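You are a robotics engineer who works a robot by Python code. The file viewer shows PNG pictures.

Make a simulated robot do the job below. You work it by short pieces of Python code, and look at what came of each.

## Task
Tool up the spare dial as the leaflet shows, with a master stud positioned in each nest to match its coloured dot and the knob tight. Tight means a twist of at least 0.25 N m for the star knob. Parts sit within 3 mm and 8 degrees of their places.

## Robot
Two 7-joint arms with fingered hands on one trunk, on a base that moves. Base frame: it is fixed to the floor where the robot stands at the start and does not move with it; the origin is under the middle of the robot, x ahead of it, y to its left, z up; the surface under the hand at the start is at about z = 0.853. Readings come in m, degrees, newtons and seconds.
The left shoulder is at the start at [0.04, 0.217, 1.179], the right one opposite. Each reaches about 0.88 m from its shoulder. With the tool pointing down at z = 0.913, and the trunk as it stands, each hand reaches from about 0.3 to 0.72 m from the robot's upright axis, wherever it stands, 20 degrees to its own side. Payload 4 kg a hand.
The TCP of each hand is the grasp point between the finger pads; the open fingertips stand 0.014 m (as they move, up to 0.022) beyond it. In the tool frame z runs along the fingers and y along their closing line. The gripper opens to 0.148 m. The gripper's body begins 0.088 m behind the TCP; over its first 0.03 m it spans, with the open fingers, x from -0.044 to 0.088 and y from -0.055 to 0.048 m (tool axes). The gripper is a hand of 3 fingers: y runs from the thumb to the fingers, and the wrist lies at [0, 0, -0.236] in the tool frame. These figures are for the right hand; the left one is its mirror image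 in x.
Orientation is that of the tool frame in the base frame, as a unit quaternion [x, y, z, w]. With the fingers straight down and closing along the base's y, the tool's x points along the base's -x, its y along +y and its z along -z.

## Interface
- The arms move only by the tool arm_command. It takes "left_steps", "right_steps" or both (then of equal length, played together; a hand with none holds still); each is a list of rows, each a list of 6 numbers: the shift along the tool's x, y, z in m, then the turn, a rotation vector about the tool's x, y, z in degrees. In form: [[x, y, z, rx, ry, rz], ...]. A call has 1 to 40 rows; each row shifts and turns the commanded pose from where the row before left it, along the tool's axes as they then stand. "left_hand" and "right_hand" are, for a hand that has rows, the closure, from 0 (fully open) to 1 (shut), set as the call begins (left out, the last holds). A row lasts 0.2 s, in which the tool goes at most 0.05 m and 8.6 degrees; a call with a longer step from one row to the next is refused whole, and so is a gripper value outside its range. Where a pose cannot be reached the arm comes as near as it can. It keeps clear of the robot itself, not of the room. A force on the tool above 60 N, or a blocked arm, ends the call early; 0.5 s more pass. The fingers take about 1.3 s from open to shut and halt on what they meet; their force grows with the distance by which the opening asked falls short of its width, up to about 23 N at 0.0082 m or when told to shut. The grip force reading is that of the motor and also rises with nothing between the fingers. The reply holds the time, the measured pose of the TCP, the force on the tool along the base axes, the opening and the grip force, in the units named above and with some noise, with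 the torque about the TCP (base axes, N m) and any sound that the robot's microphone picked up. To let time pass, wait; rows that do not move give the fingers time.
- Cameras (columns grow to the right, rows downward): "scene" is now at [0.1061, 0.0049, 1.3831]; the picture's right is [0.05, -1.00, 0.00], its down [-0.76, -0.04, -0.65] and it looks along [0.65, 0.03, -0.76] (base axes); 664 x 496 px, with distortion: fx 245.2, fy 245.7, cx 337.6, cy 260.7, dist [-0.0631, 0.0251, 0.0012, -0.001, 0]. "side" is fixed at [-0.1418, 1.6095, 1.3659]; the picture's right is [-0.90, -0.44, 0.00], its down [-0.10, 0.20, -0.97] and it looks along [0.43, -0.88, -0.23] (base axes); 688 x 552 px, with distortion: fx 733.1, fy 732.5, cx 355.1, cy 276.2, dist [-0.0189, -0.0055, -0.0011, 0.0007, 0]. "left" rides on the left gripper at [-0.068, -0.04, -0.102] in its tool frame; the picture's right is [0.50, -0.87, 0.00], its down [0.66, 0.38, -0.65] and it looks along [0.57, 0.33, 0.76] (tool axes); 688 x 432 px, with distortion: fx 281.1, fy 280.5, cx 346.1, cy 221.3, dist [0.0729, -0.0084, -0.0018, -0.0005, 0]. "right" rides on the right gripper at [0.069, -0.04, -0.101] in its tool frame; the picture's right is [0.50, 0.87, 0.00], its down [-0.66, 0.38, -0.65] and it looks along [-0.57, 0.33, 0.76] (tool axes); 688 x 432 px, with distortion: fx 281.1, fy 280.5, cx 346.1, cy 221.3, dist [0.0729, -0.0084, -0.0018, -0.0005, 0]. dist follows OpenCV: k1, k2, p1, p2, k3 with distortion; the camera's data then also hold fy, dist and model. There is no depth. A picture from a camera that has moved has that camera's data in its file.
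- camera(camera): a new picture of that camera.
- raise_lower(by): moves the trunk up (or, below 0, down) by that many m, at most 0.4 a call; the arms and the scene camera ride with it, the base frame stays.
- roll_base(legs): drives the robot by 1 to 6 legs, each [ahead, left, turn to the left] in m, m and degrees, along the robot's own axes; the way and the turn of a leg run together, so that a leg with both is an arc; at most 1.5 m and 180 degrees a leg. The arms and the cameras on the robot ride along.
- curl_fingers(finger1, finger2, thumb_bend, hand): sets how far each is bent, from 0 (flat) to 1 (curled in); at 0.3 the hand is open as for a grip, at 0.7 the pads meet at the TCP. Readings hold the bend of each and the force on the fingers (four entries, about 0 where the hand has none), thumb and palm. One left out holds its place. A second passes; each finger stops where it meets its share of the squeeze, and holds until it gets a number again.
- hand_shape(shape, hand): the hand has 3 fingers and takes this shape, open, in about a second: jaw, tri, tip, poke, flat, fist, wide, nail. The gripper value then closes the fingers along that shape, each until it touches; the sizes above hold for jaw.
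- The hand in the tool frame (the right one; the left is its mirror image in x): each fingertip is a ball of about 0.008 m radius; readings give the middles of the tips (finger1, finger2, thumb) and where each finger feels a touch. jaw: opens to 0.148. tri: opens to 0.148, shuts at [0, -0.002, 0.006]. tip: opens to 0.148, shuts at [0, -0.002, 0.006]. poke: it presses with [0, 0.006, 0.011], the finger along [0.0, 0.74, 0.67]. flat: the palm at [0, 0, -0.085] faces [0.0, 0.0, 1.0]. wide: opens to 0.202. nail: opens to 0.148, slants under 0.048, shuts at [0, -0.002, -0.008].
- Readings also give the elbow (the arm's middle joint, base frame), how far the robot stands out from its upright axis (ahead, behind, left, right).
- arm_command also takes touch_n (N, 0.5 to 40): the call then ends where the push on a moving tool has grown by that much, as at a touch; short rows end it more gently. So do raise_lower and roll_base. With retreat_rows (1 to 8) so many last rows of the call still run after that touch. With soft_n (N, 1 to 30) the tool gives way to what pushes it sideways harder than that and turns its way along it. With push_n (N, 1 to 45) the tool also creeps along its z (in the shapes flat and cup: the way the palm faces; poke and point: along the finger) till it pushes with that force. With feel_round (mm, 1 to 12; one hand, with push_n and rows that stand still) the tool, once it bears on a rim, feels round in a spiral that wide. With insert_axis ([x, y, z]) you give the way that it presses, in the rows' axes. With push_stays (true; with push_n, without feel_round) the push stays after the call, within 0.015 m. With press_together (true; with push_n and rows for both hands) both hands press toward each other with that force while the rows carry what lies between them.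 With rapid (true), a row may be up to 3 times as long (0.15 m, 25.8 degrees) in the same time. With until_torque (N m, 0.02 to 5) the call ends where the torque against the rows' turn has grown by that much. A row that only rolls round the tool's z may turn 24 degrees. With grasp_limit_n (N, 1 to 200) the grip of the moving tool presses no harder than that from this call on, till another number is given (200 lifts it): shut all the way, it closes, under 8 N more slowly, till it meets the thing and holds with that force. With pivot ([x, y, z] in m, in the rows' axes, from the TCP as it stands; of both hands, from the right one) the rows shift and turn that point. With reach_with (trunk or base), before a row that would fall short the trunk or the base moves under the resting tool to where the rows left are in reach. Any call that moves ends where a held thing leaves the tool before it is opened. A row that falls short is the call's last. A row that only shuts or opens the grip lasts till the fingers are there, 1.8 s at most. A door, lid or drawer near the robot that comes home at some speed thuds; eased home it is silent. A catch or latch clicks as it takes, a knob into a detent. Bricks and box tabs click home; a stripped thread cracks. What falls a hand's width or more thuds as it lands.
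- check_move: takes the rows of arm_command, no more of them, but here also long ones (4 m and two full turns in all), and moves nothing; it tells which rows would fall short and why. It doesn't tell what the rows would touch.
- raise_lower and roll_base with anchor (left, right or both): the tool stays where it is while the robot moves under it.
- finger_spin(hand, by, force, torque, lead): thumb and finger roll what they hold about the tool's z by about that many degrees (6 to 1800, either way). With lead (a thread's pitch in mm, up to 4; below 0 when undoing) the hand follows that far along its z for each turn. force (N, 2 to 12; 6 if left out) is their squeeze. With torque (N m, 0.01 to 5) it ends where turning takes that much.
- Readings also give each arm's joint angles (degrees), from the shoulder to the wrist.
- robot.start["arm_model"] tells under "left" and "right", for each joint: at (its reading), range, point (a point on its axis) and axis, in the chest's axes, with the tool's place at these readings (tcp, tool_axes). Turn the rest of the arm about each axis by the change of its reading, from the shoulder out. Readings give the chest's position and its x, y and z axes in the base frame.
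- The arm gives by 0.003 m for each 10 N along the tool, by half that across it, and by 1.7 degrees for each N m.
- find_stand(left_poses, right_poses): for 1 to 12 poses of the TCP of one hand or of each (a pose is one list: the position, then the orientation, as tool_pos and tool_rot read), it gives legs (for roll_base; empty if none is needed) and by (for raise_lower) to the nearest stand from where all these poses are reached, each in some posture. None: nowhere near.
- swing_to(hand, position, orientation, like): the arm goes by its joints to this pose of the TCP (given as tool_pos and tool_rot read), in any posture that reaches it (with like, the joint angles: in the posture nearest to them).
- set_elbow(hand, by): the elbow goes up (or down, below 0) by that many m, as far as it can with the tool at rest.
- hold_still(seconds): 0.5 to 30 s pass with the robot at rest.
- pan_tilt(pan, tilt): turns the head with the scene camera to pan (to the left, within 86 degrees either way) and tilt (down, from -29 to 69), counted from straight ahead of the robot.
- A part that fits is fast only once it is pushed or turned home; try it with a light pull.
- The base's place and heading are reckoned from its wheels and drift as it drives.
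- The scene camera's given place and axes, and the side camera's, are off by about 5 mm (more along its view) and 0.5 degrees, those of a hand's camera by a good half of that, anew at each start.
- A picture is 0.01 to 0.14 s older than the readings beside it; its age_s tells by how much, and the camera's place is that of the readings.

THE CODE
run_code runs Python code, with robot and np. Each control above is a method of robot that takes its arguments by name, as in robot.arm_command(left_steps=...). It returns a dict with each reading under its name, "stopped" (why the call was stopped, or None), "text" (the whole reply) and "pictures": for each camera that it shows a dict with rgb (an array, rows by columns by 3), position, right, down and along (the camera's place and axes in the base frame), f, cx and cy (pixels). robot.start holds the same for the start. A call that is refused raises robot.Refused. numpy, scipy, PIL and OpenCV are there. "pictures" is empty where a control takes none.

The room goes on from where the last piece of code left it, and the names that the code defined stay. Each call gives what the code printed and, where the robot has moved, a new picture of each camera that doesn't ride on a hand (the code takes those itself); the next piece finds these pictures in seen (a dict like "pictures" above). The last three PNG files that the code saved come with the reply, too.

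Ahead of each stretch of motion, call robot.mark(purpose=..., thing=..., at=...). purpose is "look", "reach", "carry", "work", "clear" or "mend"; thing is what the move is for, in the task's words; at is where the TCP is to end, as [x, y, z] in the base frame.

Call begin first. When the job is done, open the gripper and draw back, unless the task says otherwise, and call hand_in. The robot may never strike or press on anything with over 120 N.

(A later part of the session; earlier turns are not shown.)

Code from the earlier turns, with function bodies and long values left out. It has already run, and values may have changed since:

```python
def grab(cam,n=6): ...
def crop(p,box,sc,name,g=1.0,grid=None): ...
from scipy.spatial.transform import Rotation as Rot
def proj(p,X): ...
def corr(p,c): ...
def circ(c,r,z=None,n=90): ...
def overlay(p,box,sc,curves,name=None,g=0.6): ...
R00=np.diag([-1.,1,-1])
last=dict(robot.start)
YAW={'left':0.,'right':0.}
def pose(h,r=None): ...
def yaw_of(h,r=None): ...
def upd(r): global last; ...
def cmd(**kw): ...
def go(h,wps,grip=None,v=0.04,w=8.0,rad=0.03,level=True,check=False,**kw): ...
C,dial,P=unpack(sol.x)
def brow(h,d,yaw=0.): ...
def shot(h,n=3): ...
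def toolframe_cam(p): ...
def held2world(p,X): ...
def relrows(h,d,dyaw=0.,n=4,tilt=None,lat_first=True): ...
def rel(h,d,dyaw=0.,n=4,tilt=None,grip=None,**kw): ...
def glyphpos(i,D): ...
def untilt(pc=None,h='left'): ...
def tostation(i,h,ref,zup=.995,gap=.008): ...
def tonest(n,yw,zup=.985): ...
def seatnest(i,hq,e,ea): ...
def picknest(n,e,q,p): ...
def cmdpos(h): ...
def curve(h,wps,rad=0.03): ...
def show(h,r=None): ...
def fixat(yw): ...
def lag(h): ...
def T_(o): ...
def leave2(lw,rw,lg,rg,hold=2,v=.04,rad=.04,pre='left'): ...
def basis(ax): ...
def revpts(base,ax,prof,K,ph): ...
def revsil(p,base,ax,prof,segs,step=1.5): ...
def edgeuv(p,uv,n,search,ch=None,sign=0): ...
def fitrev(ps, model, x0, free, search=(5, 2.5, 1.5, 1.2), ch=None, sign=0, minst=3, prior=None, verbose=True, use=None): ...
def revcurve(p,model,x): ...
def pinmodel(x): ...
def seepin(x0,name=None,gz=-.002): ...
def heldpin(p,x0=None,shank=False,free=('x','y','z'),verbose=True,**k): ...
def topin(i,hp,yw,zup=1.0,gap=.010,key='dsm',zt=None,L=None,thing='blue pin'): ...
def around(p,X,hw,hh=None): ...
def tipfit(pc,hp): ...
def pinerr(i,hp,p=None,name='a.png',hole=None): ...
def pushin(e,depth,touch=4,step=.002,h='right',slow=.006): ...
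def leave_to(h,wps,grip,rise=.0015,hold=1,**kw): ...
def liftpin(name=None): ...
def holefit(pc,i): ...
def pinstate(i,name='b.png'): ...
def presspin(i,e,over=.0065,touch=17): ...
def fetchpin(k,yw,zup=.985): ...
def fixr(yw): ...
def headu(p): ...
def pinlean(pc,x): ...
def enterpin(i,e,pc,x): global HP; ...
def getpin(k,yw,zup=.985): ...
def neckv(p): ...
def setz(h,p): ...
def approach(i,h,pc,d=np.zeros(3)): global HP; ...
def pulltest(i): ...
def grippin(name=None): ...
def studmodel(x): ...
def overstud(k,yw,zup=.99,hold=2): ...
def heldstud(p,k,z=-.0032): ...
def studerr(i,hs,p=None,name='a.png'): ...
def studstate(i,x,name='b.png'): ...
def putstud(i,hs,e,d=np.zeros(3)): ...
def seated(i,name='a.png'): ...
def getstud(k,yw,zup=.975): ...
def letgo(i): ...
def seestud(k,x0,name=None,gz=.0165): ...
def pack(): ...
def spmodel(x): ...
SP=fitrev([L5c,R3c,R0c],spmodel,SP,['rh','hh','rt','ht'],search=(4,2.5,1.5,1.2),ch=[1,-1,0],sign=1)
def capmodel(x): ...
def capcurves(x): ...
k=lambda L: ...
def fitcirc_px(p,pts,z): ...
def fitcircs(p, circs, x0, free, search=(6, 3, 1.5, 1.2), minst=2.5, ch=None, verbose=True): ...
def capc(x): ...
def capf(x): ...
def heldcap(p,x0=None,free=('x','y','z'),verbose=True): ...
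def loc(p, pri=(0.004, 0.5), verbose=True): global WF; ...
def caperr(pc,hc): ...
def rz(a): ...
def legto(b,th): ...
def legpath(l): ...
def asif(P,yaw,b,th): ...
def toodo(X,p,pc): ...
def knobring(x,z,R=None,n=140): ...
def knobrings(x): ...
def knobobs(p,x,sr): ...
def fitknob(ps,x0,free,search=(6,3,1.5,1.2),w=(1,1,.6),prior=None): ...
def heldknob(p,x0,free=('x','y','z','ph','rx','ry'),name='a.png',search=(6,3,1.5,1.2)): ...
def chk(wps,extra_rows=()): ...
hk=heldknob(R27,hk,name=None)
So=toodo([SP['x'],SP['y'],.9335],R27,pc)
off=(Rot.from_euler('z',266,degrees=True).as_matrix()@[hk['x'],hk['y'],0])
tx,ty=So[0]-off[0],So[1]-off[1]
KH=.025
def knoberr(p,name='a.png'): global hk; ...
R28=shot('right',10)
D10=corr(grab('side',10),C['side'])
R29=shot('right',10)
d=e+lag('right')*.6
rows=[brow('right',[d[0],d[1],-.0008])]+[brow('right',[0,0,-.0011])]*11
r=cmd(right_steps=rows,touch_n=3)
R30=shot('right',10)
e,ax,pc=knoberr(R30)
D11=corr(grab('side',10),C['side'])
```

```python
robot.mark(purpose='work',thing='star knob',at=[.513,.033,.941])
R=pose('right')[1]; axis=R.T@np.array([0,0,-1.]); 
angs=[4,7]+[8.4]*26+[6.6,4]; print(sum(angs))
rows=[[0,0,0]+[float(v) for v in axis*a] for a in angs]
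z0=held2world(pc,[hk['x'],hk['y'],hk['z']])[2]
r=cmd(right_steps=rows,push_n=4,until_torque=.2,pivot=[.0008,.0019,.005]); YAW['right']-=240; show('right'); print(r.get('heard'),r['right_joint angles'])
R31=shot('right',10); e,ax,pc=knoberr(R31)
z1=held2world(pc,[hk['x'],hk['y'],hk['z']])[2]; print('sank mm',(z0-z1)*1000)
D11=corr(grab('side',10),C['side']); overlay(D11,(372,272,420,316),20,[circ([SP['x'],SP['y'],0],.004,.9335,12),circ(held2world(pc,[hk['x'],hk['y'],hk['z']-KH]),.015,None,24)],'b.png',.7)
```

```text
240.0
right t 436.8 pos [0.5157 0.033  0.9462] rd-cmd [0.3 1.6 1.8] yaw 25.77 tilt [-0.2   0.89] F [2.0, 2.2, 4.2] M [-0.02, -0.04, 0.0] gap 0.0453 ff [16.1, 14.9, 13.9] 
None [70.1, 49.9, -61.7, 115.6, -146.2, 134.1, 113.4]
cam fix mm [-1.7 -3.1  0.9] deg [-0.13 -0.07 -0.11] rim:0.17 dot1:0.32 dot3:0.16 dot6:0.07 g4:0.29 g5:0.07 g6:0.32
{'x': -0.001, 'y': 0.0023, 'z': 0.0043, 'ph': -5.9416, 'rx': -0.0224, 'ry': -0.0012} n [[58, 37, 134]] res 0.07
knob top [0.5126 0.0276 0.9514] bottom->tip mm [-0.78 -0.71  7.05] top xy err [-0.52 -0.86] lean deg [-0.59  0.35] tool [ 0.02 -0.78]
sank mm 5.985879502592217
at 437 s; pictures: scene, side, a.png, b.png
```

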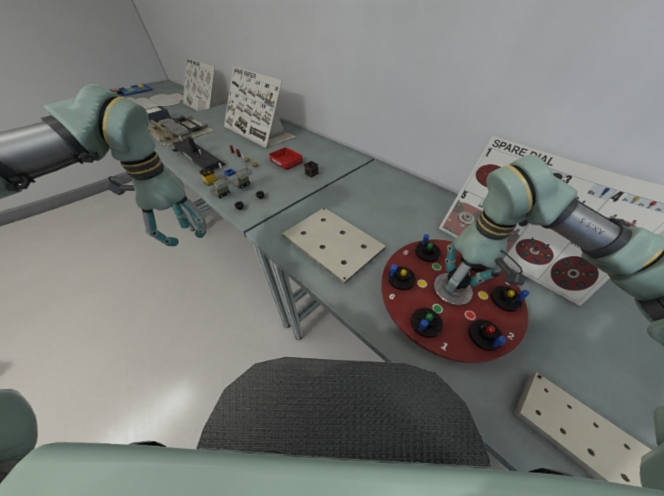

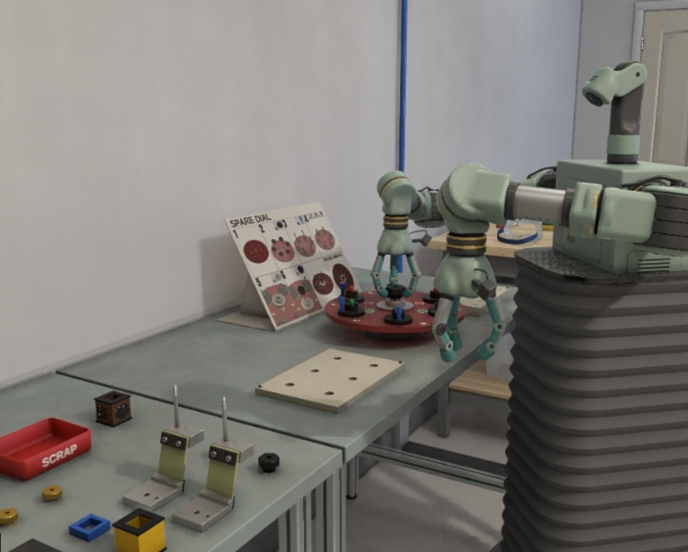

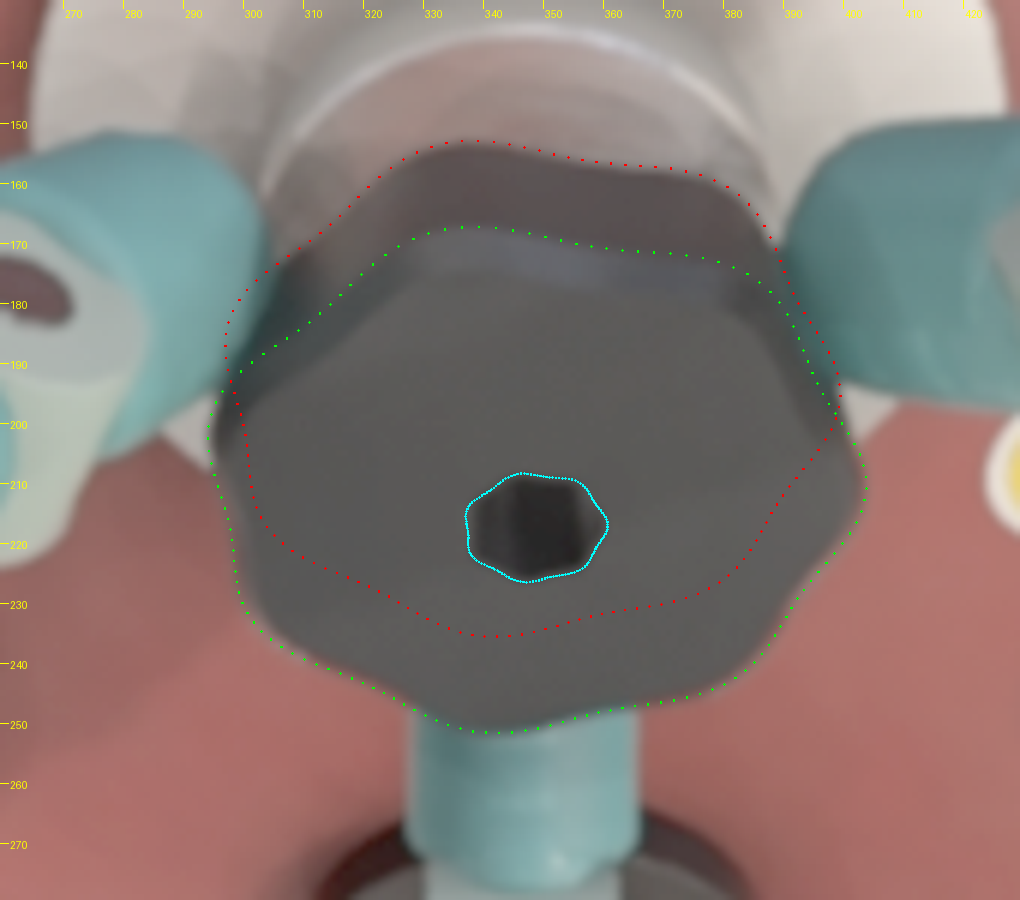

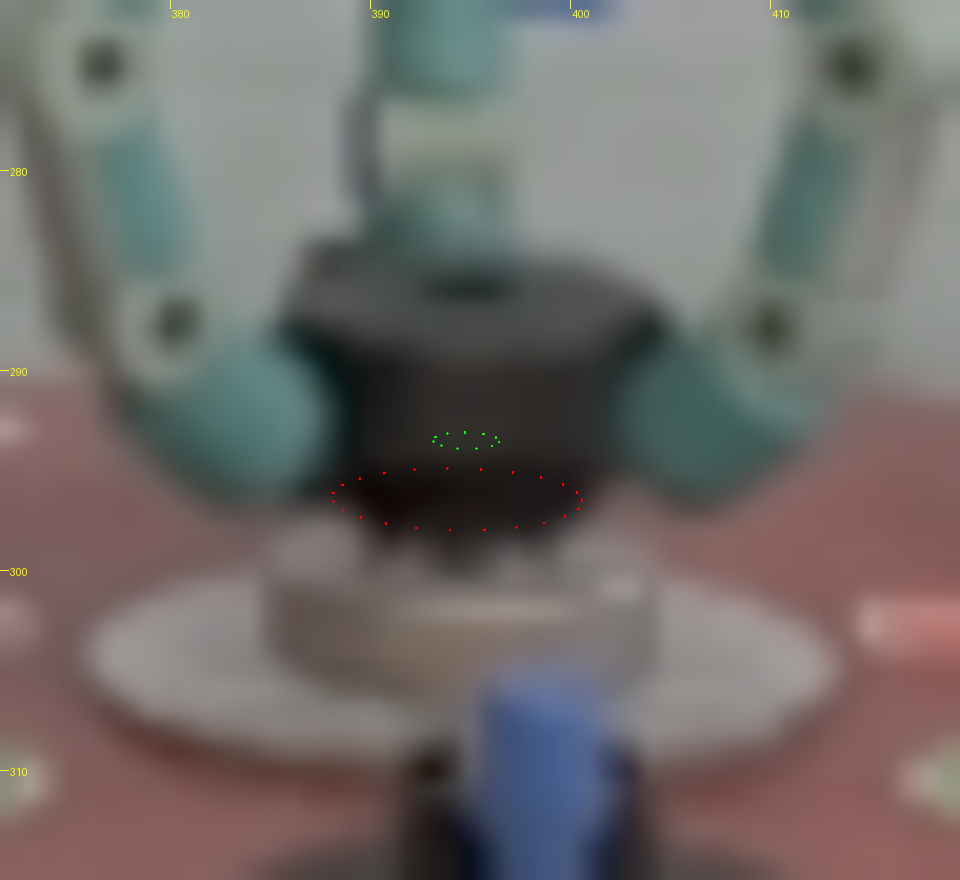

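```python
T=held2world(pc,[0.0003,-.0002,0]); d=np.r_[np.array([SP['x'],SP['y']])-T[:2],0]+lag('right')*np.array([1,1,0]); d[2]=.0008; print(d*1000)
rows=relrows('right',d,0,2,untilt(h='right')); rows=[[0,0,0,0,0,0]]+rows
r=cmd(right_steps=rows,right_hand=.62); show('right')
R32=shot('right',8); e,ax,pc=knoberr(R32); zA=held2world(pc,[hk['x'],hk['y'],hk['z']])[2]; hkA=dict(hk)
print('tool axis off spindle mm',((np.array([SP['x'],SP['y']])-held2world(pc,[0.0003,-.0002,0])[:2])*1000).round(1))
```

```text
[-2.611   1.9131  0.8   ]
right t 439.4 pos [0.5121 0.0353 0.9442] rd-cmd [-1.1  2.  -0.9] yaw 26.24 tilt [-0.22 -0.05] F [-0.7, 0.4, -0.3] M [-0.02, -0.04, -0.04] gap 0.0566 ff [0.1, 0.0, 0.0] 
cam fix mm [-0.2 -0.2  0.3] deg [-0.01  0.01  0.08] rim:0.23 dot1:0.26 dot2:0.20 dot3:0.20 dot4:0.19 dot6:0.07 g4:0.15 g5:0.18
{'x': 0.0023, 'y': -0.0007, 'z': 0.0056, 'ph': -5.9449, 'rx': -0.0072, 'ry': -0.0037} n [[53, 50, 127]] res 0.09
knob top [0.5127 0.0275 0.9515] bottom->tip mm [-0.71 -0.66  6.95] top xy err [-0.62 -0.81] lean deg [-0.19  0.34] tool [0.18 0.06]
tool axis off spindle mm [ 1.4 -0.4]
at 439 s; pictures: scene, side, a.png
```

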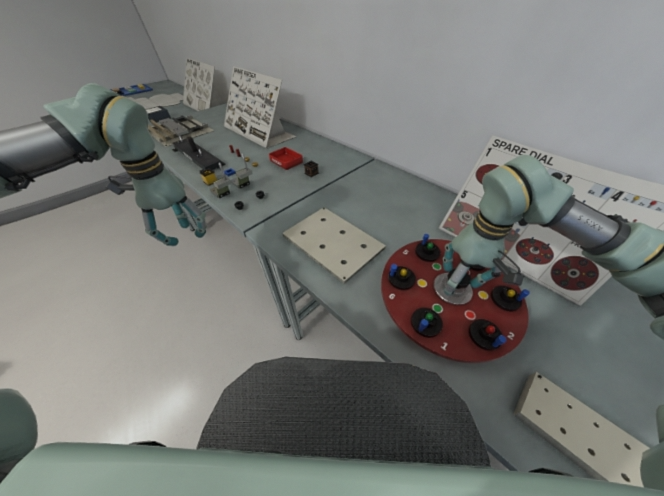

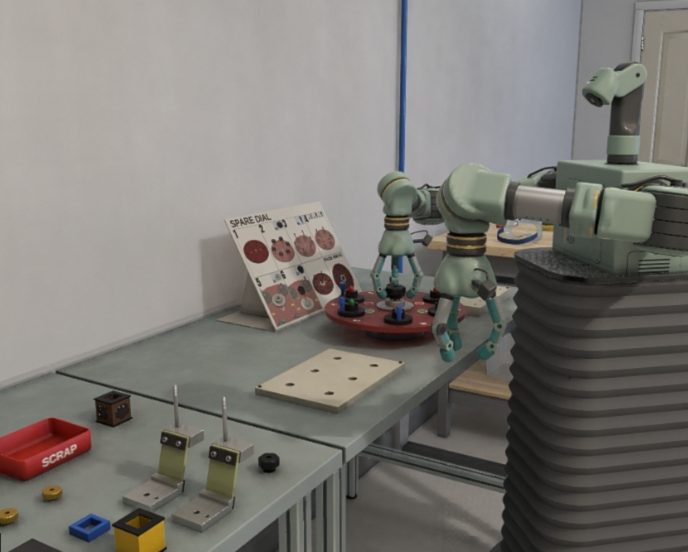

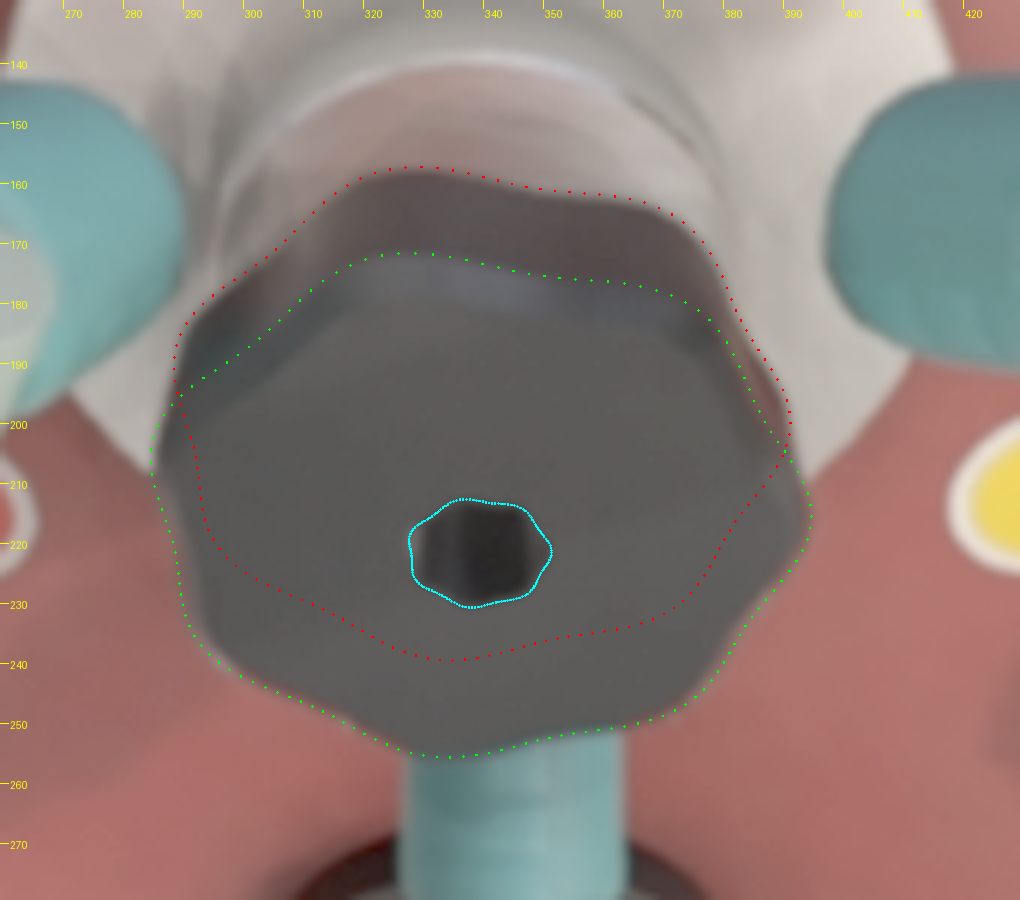

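```python
r=upd(robot.finger_spin(hand='right',by=720,force=6,torque=.2,lead=.6)); print(r['text'].split('\nleft_tool_pos')[0]); show('right'); print(r['right_joint angles'],r.get('heard'))
R33=shot('right',8); crop(R33,(0,0,688,432),2,'b.png',g=.7)
def phase0(p,x):
    best=None; tc=toolframe_cam(p)
    for k in range(6):
        y=dict(x,ph=x['ph']+k*np.radians(51.43/6)); ob=knobobs(tc,y,4); rg=knobrings(y)
        rr=np.concatenate([np.sum((proj(tc,q)-e)*n,1)[ok] for q,(ok,n,e) in list(zip(rg,ob))[:2]]); sc=np.std(rr)
        if best is None or sc<best[0]: best=(sc,y)
    return best[1]
def knobstate(p,z=None,name='a.png'):
    global hk
    pc=loc(p); t,R=pc['vt']; z=z or ZK
    q=R00@R.T@(np.array([SP['x'],SP['y'],z])-t); hk=phase0(p,dict(hk,x=q[0],y=q[1],z=q[2],rx=0,ry=0)); hk=heldknob(p,hk,name=name)
    T=held2world(pc,[hk['x'],hk['y'],hk['z']]); c=pc['position']; d=(T-c)[:2]; s=(np.array([SP['x'],SP['y']])-c[:2])@d/(d@d); zz=c[2]+s*(T[2]-c[2])
    yaw=np.degrees(np.arctan2(*(R@R00)[1::-1,0])); print('knob top',T.round(4),'z on the axis %.4f'%zz,'phase %.1f'%((np.degrees(hk['ph'])+yaw)%(360/7)),'tool axis off mm',((np.array([SP['x'],SP['y']])-held2world(pc,[.0003,-.0002,0])[:2])*1000).round(1),'top above TCP %.1f'%((zz-t[2])*1000)); return zz,pc
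ZK=.9515; knobstate(R32,name=None); ZK,pc=knobstate(R33,.950)
```

```text
t: 488.9
right t 488.9 pos [0.5157 0.0348 0.9409] rd-cmd [0.9 0.8 0.3] yaw 25.54 tilt [-0.15  0.67] F [0.2, -0.2, -0.1] M [0.02, -0.01, -0.01] gap 0.0607 ff [0.0, 0.0, 0.1] 
[75.7, 51.2, -70.4, 115.7, -138.8, 125.3, 120.4] None
cam fix mm [0. 0. 0.] deg [-0.  0. -0.] rim:0.21 dot1:0.25 dot2:0.20 dot3:0.20 dot4:0.19 dot6:0.08 g4:0.15 g5:0.18
{'x': 0.0023, 'y': -0.0007, 'z': 0.0056, 'ph': -5.945, 'rx': -0.0058, 'ry': -0.0023} n [[54, 51, 121]] res 0.09
knob top [0.5127 0.0275 0.9516] z on the axis 0.9527 phase 45.2 tool axis off mm [ 1.4 -0.4] top above TCP 6.8
cam fix mm [ 0.9  1.5 -0. ] deg [ 0.   -0.09 -0.01] rim:0.21 dot1:0.33 dot2:0.20 dot3:0.19 dot4:0.07 dot6:0.07 g4:0.16 g5:0.16
{'x': 0.0005, 'y': 0.0003, 'z': 0.0066, 'ph': -5.8879, 'rx': -0.0134, 'ry': -0.0021} n [[52, 52, 127]] res 0.09
knob top [0.5127 0.0275 0.9486] z on the axis 0.9497 phase 47.8 tool axis off mm [-0.6 -0.3] top above TCP 7.7
at 489 s; pictures: scene, side, b.png, a.png
```

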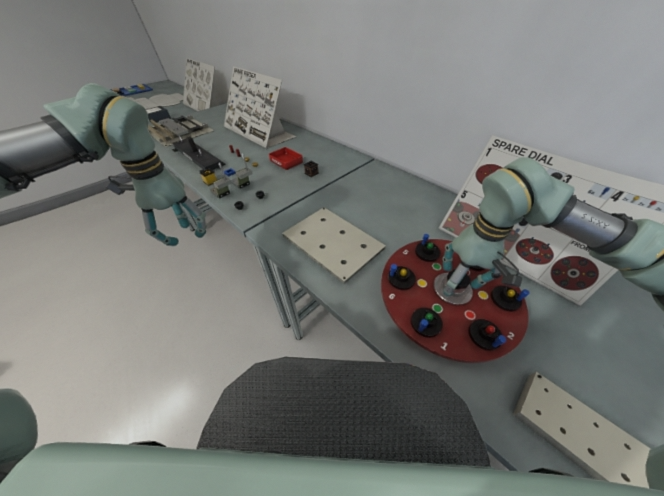

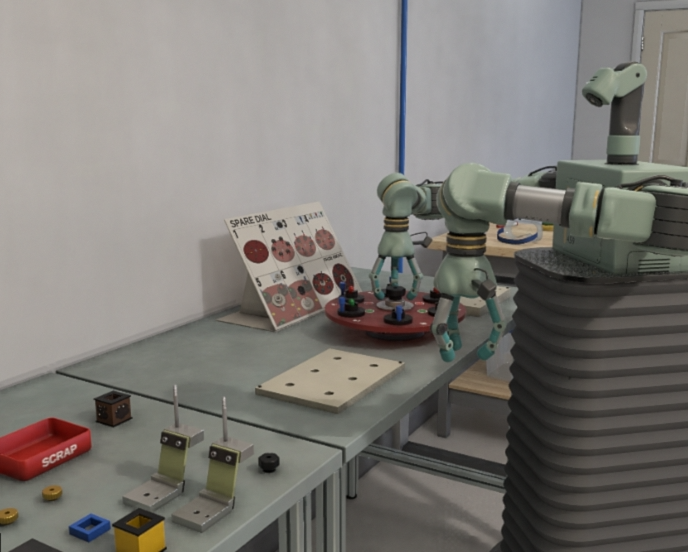

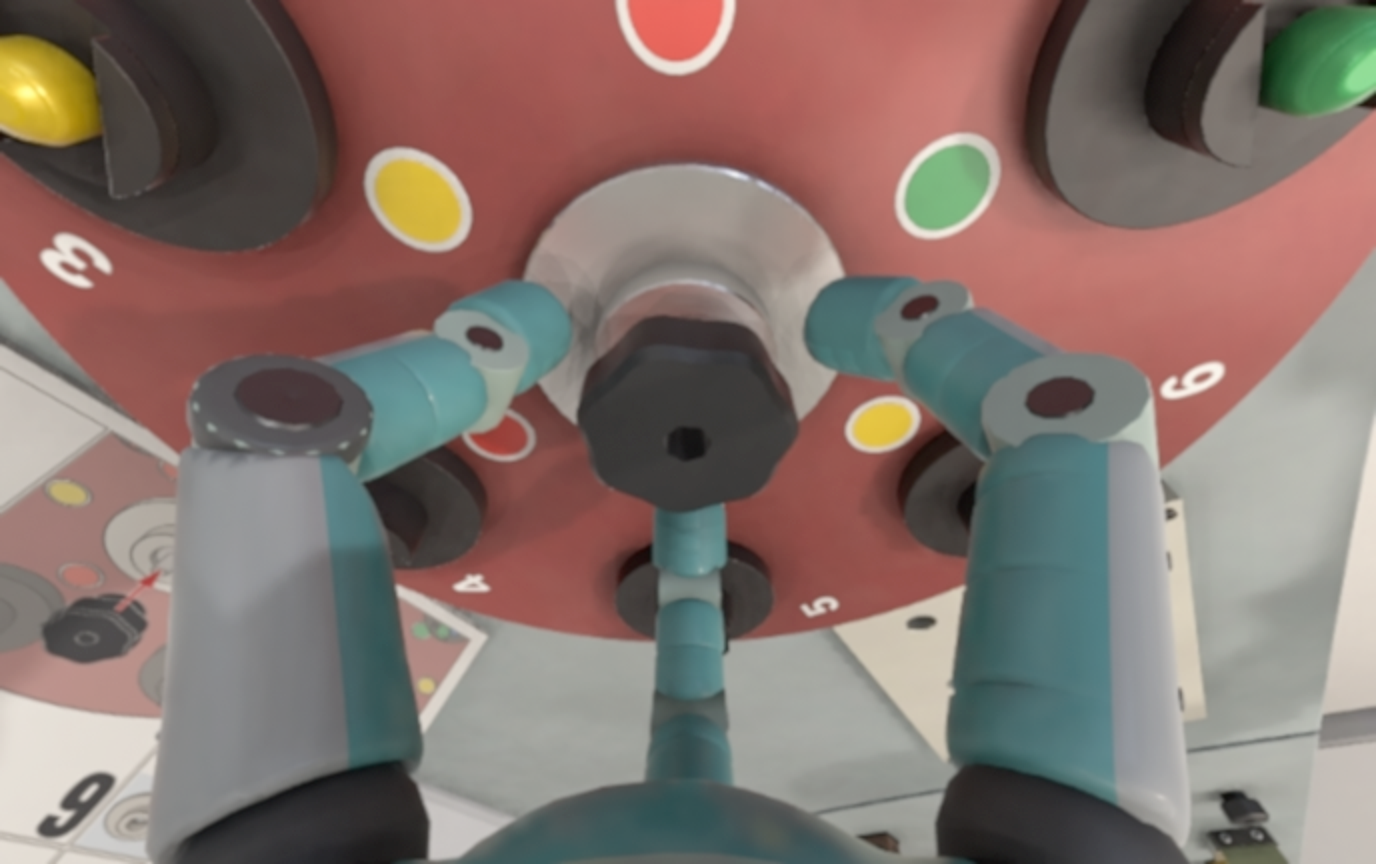

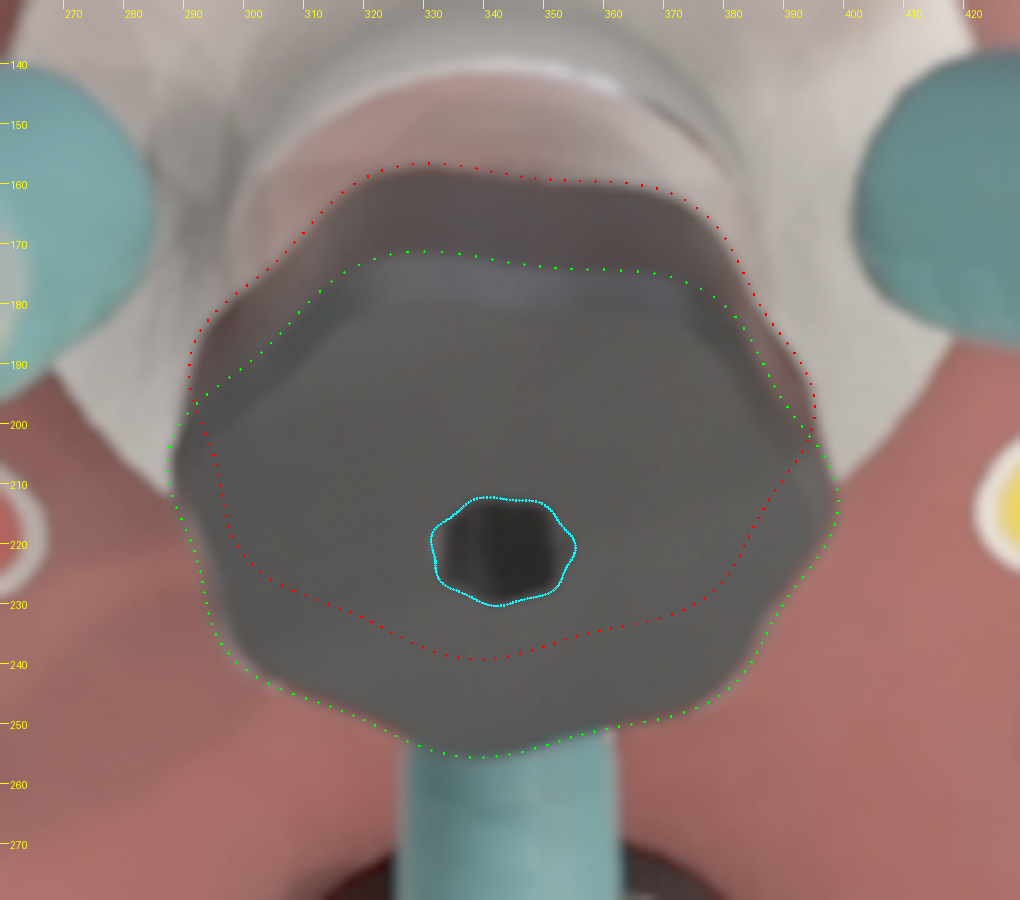

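```python
print('\n'.join(l for l in r['text'].split('\n') if not l.startswith('left')))
D12=corr(grab('side',12),C['side']); overlay(D12,(372,276,420,316),20,[circ([SP['x'],SP['y'],0],.016,ZK-.025,24),circ([SP['x'],SP['y'],0],.024,.9196,24)],'b.png',.6)
S10=corr(grab('scene',10),C['scene']); crop(S10,(425,255,485,315),14,'c.png',g=.6)
```

```text
t: 488.9
right_tool_pos: [0.5157, 0.0348, 0.9409]
right_tool_rot: [-0.221, 0.975, 0.006, 0.0]
right_force: [0.2, -0.2, -0.1]
right_mean force: [-0.12, -0.1, -0.65]
right_moment: [0.02, -0.01, -0.01]
right_finger_gap: 0.0607
right_gripper_force: 0.1
right_shape: tip
right_bend: [0.54, 0.53, 0.54]
right_finger forces: [0.0, 0.0, 0.0, 0.0, 0.1, 0.0]
right_fingertips: [[0.033, 0.0193, 0.0056], [-0.0336, 0.019, 0.0049], [0.0002, -0.0384, 0.0055]]
right_joint angles: [75.7, 51.2, -70.4, 115.7, -138.8, 125.3, 120.4]
right_elbow: [0.5302, -0.2439, 1.1281]
trunk travel left (down, up): [-0.35, 0.156]
robot x, y, heading: [0.0058, -0.0349, 37.4]
stands out: [0.564, 0.276, 0.584, 0.556]
chest position: [0.0113, -0.0322, 1.1781]
chest axes: [[0.7937, 0.6083, -0.0043], [-0.6083, 0.7937, -0.0004], [0.0032, 0.0029, 1.0]]
head pan, tilt: [2.8, 49.4]
fingers rolled: 720.0
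strokes: 5
at 489 s; pictures: b.png, c.png
```

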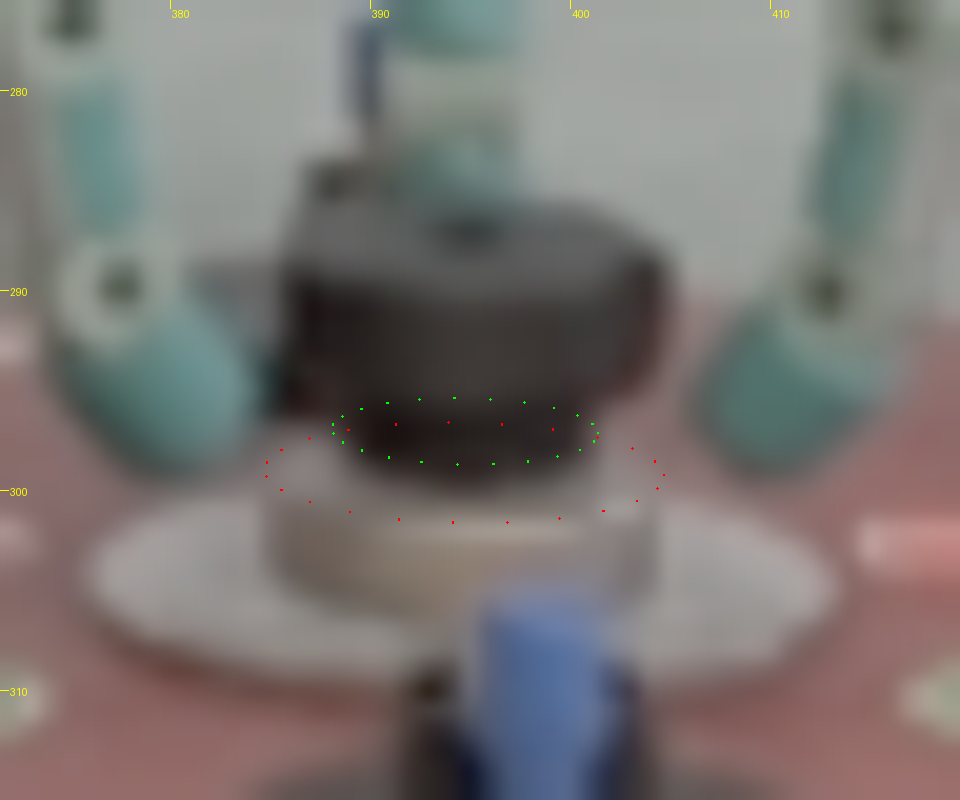

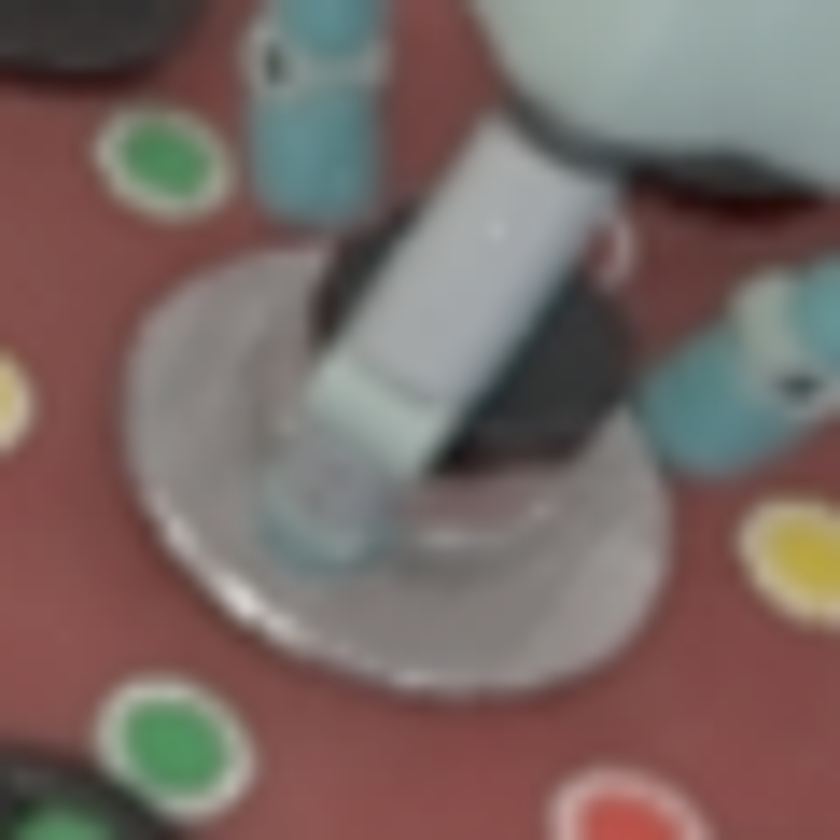

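```python
def roll(total,vmax=22.,dz=0.):
    s=np.sign(total); T=abs(total); head=[7,15]; tail=[13,5]; n=int(np.ceil((T-40)/vmax)); A=head+[(T-40)/n]*n+tail
    return [[0,0,float(dz*a/T),0,0,float(s*a)] for a in A]
def swingback(a,up=0.,grip=.6,d=(0,0)):
    R=pose('right')[1]; rows=roll(-a); tl=np.degrees(R.T@untilt(h='right'))
    rows[0]=[float(v) for v in np.r_[R.T@[d[0],d[1],up],tl[0],tl[1],rows[0][5]]]
    if last['right_finger_gap']<.054: rows=[[0,0,0,0,0,0]]*2+rows
    txt=robot.check_move(right_steps=rows)['text']; assert 'every row' in txt,txt
    r=cmd(right_steps=rows,right_hand=grip); YAW['right']+=a; show('right'); print(r['right_joint angles']); return r
swingback(260,up=.002,d=(-.0003,0))
R34=shot('right',6); ZK,pc=knobstate(R34)
```

```text
right t 492.2 pos [0.5138 0.034  0.9429] rd-cmd [-0.5 -0.1  0.2] yaw 285.27 tilt [ 0.13 -0.39] F [0.5, 0.1, -0.7] M [0.0, -0.01, 0.03] gap 0.0591 ff [0.1, 0.0, 0.0] 
[103.8, 50.7, -108.5, 115.3, -114.4, 95.3, -123.7]
cam fix mm [ 0.6  0.5 -1.2] deg [ 0.09  0.36 -0.03] rim:0.18 dot1:0.33 dot3:0.05 dot4:0.07 dot5:0.08 dot6:0.33
{'x': 0.0013, 'y': 0.0005, 'z': 0.0045, 'ph': -5.9285, 'rx': -0.0066, 'ry': -0.0021} n [[56, 49, 99]] res 0.08
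knob top [0.5129 0.0262 0.9486] z on the axis 0.9497 phase 48.0 tool axis off mm [ 0.1 -0.2] top above TCP 5.6
at 492 s; pictures: scene, side, a.png
```

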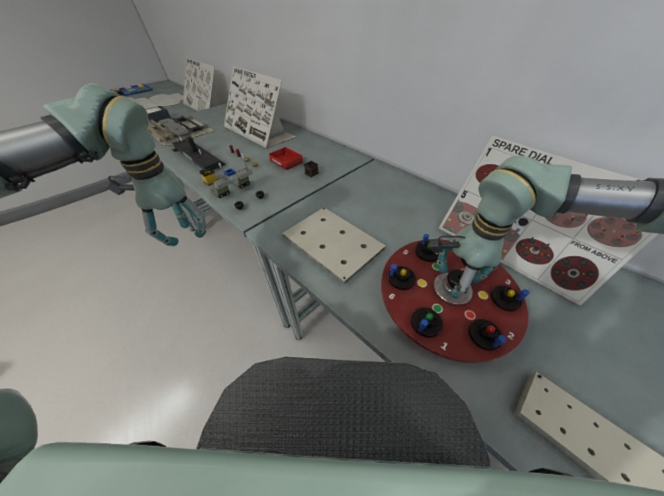

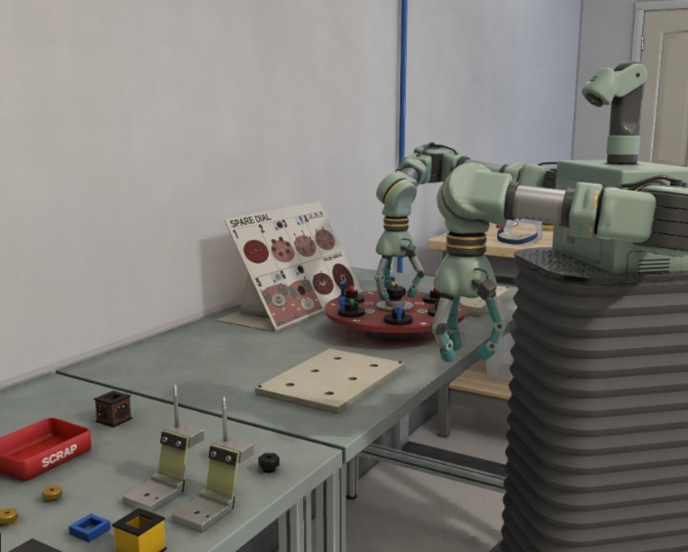

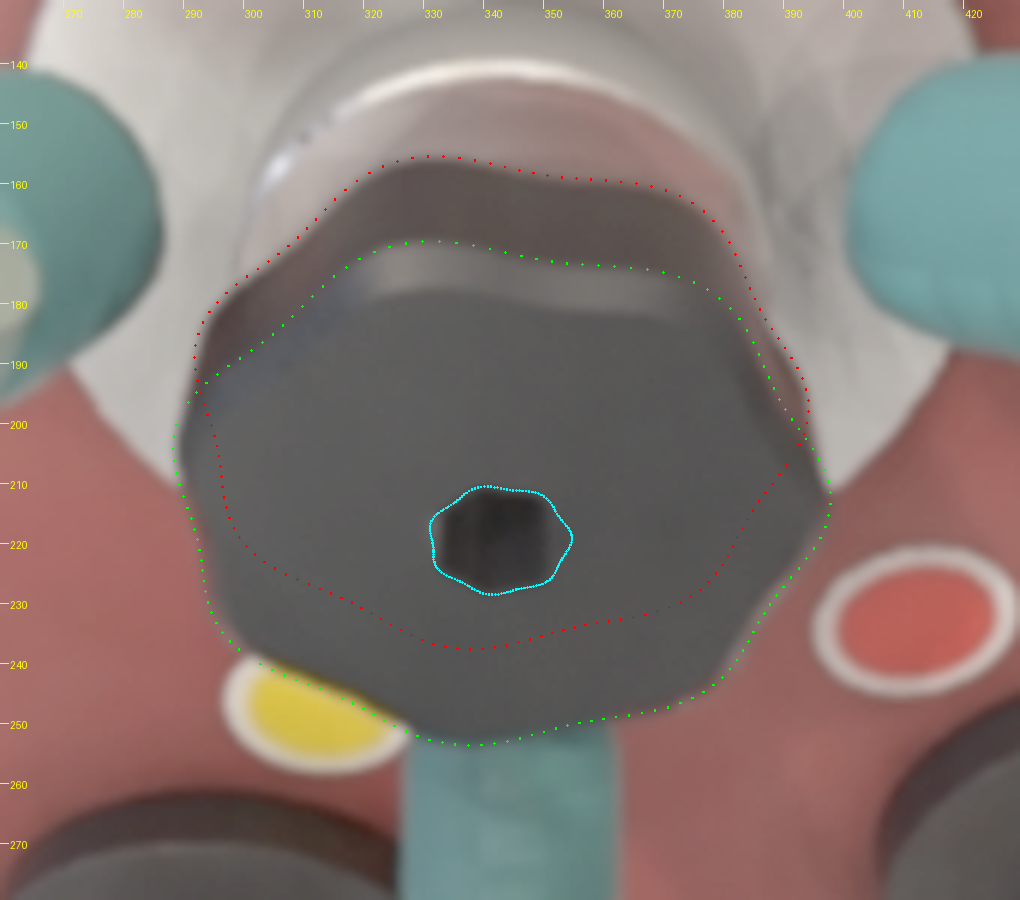

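```python
def stroke(a,grip=9,tq=.15,vmax=20):
    if last['right_finger_gap']>.052:
        r=cmd(right_steps=[[0,0,0,0,0,0]],right_hand=1.0,grasp_limit_n=grip); show('right')
    y0=yaw_of('right'); j0=last['right_joint angles'][6]
    try: r=cmd(right_steps=roll(a,vmax,dz=.0015*a/360),until_torque=tq)
    except robot.Refused as ex:
        print('refused:',ex); r=cmd(right_steps=roll(a,vmax),until_torque=tq)
    YAW['right']=y0-(r['right_joint angles'][6]-j0); YAW['right']=yaw_of('right'); show('right'); print('turned %.0f'%(y0-YAW['right']),r.get('heard'),r['right_joint angles'],r['stopped']); return r
r=stroke(260)
R35=shot('right',6); ZK,pc=knobstate(R35,ZK-.001)
```

```text
right t 493.5 pos [0.5141 0.0336 0.9425] rd-cmd [-0.5 -0.5 -1. ] yaw 285.11 tilt [-0.03 -0.41] F [-1.3, 1.5, -0.2] M [0.05, 0.02, 0.0] gap 0.0456 ff [7.9, 7.9, 8.6] 
right t 497.4 pos [0.5135 0.0342 0.9417] rd-cmd [-0.7  0.2  0.1] yaw 25.18 tilt [-0.34 -0.07] F [-1.7, -0.5, 0.8] M [0.02, -0.02, 0.01] gap 0.0461 ff [7.8, 7.9, 8.6] 
turned 260 None [75.8, 50.7, -70.4, 115.2, -139.4, 126.7, 119.9] None
cam fix mm [-0.6 -1.8 -0. ] deg [-0.17 -0.37 -0.04] rim:0.21 dot1:0.33 dot2:0.17 dot3:0.21 dot6:0.07 g4:0.23 g5:0.01 g6:0.32
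{'x': 0.0005, 'y': 0.0006, 'z': 0.0049, 'ph': -5.9175, 'rx': 0.0026, 'ry': -0.0047} n [[56, 36, 126]] res 0.09
knob top [0.5127 0.0275 0.9474] z on the axis 0.9486 phase 45.8 tool axis off mm [-0.8  0. ] top above TCP 6.1
at 497 s; pictures: scene, side, a.png
```

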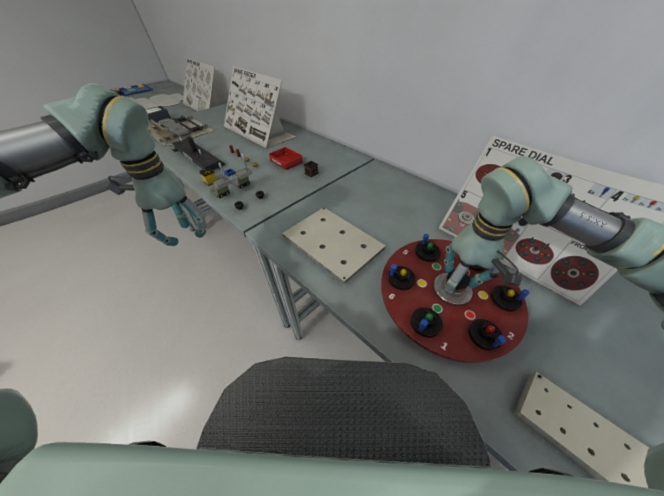

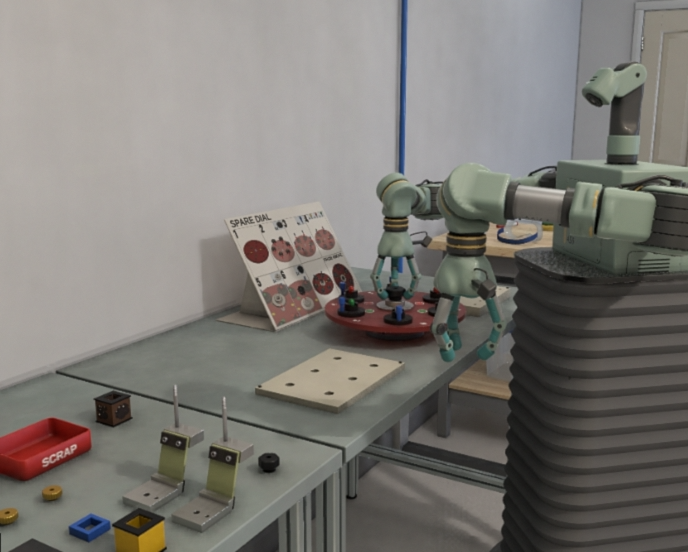

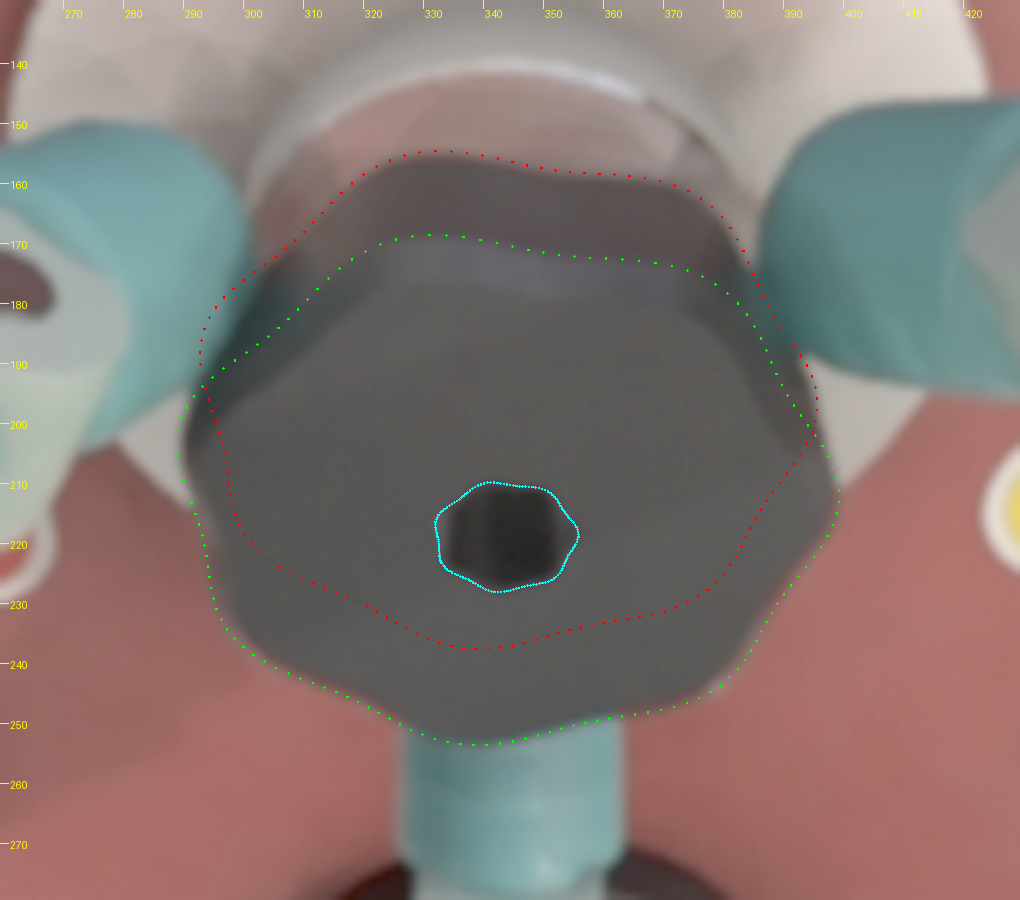

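```python
swingback(257,up=.001)
r=stroke(257,vmax=17)
R36=shot('right',6); ZK,pc=knobstate(R36,ZK-.001)
D12=corr(grab('side',12),C['side']); overlay(D12,(372,276,420,316),20,[circ([SP['x'],SP['y'],0],.016,.9196,24),circ([SP['x'],SP['y'],0],.024,.9196,24)],'b.png',.6)
```

```text
right t 502.4 pos [0.5141 0.035  0.9427] rd-cmd [-0.5  1.1 -0.5] yaw 282.34 tilt [ 0.5  -0.11] F [0.4, 1.8, 0.7] M [0.0, 0.01, 0.01] gap 0.0581 ff [0.0, 0.0, 0.0] 
[103.4, 51.0, -107.8, 116.1, -115.2, 95.5, -120.3]
right t 503.6 pos [0.5142 0.0335 0.9415] rd-cmd [ 0.1 -0.2 -1.3] yaw 282.34 tilt [ 0.5  -0.11] F [-0.1, 0.5, 0.0] M [0.0, 0.04, 0.02] gap 0.0456 ff [7.9, 8.3, 8.0] 
right t 507.6 pos [0.514  0.0335 0.9406] rd-cmd [-0.3 -0.5 -1. ] yaw 25.41 tilt [ 0.36 -0.04] F [-1.4, -3.5, 1.6] M [-0.04, 0.02, 0.05] gap 0.0472 ff [8.1, 7.6, 9.1] 
turned 257 None [76.6, 50.8, -71.6, 115.8, -139.0, 125.7, 121.0] None
cam fix mm [-1.1  0.6  1.1] deg [ 0.07  0.12 -0.02] rim:0.29 dot1:0.33 dot2:0.17 dot3:0.20 dot6:0.06 g4:0.14 g5:0.03 g6:0.34
{'x': 0.0014, 'y': 0.0001, 'z': 0.004, 'ph': -5.9066, 'rx': 0.0056, 'ry': -0.0006} n [[54, 35, 130]] res 0.10
knob top [0.5128 0.0276 0.9463] z on the axis 0.9475 phase 46.5 tool axis off mm [ 0.2 -0. ] top above TCP 5.2
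at 508 s; pictures: scene, side, a.png, b.png
```

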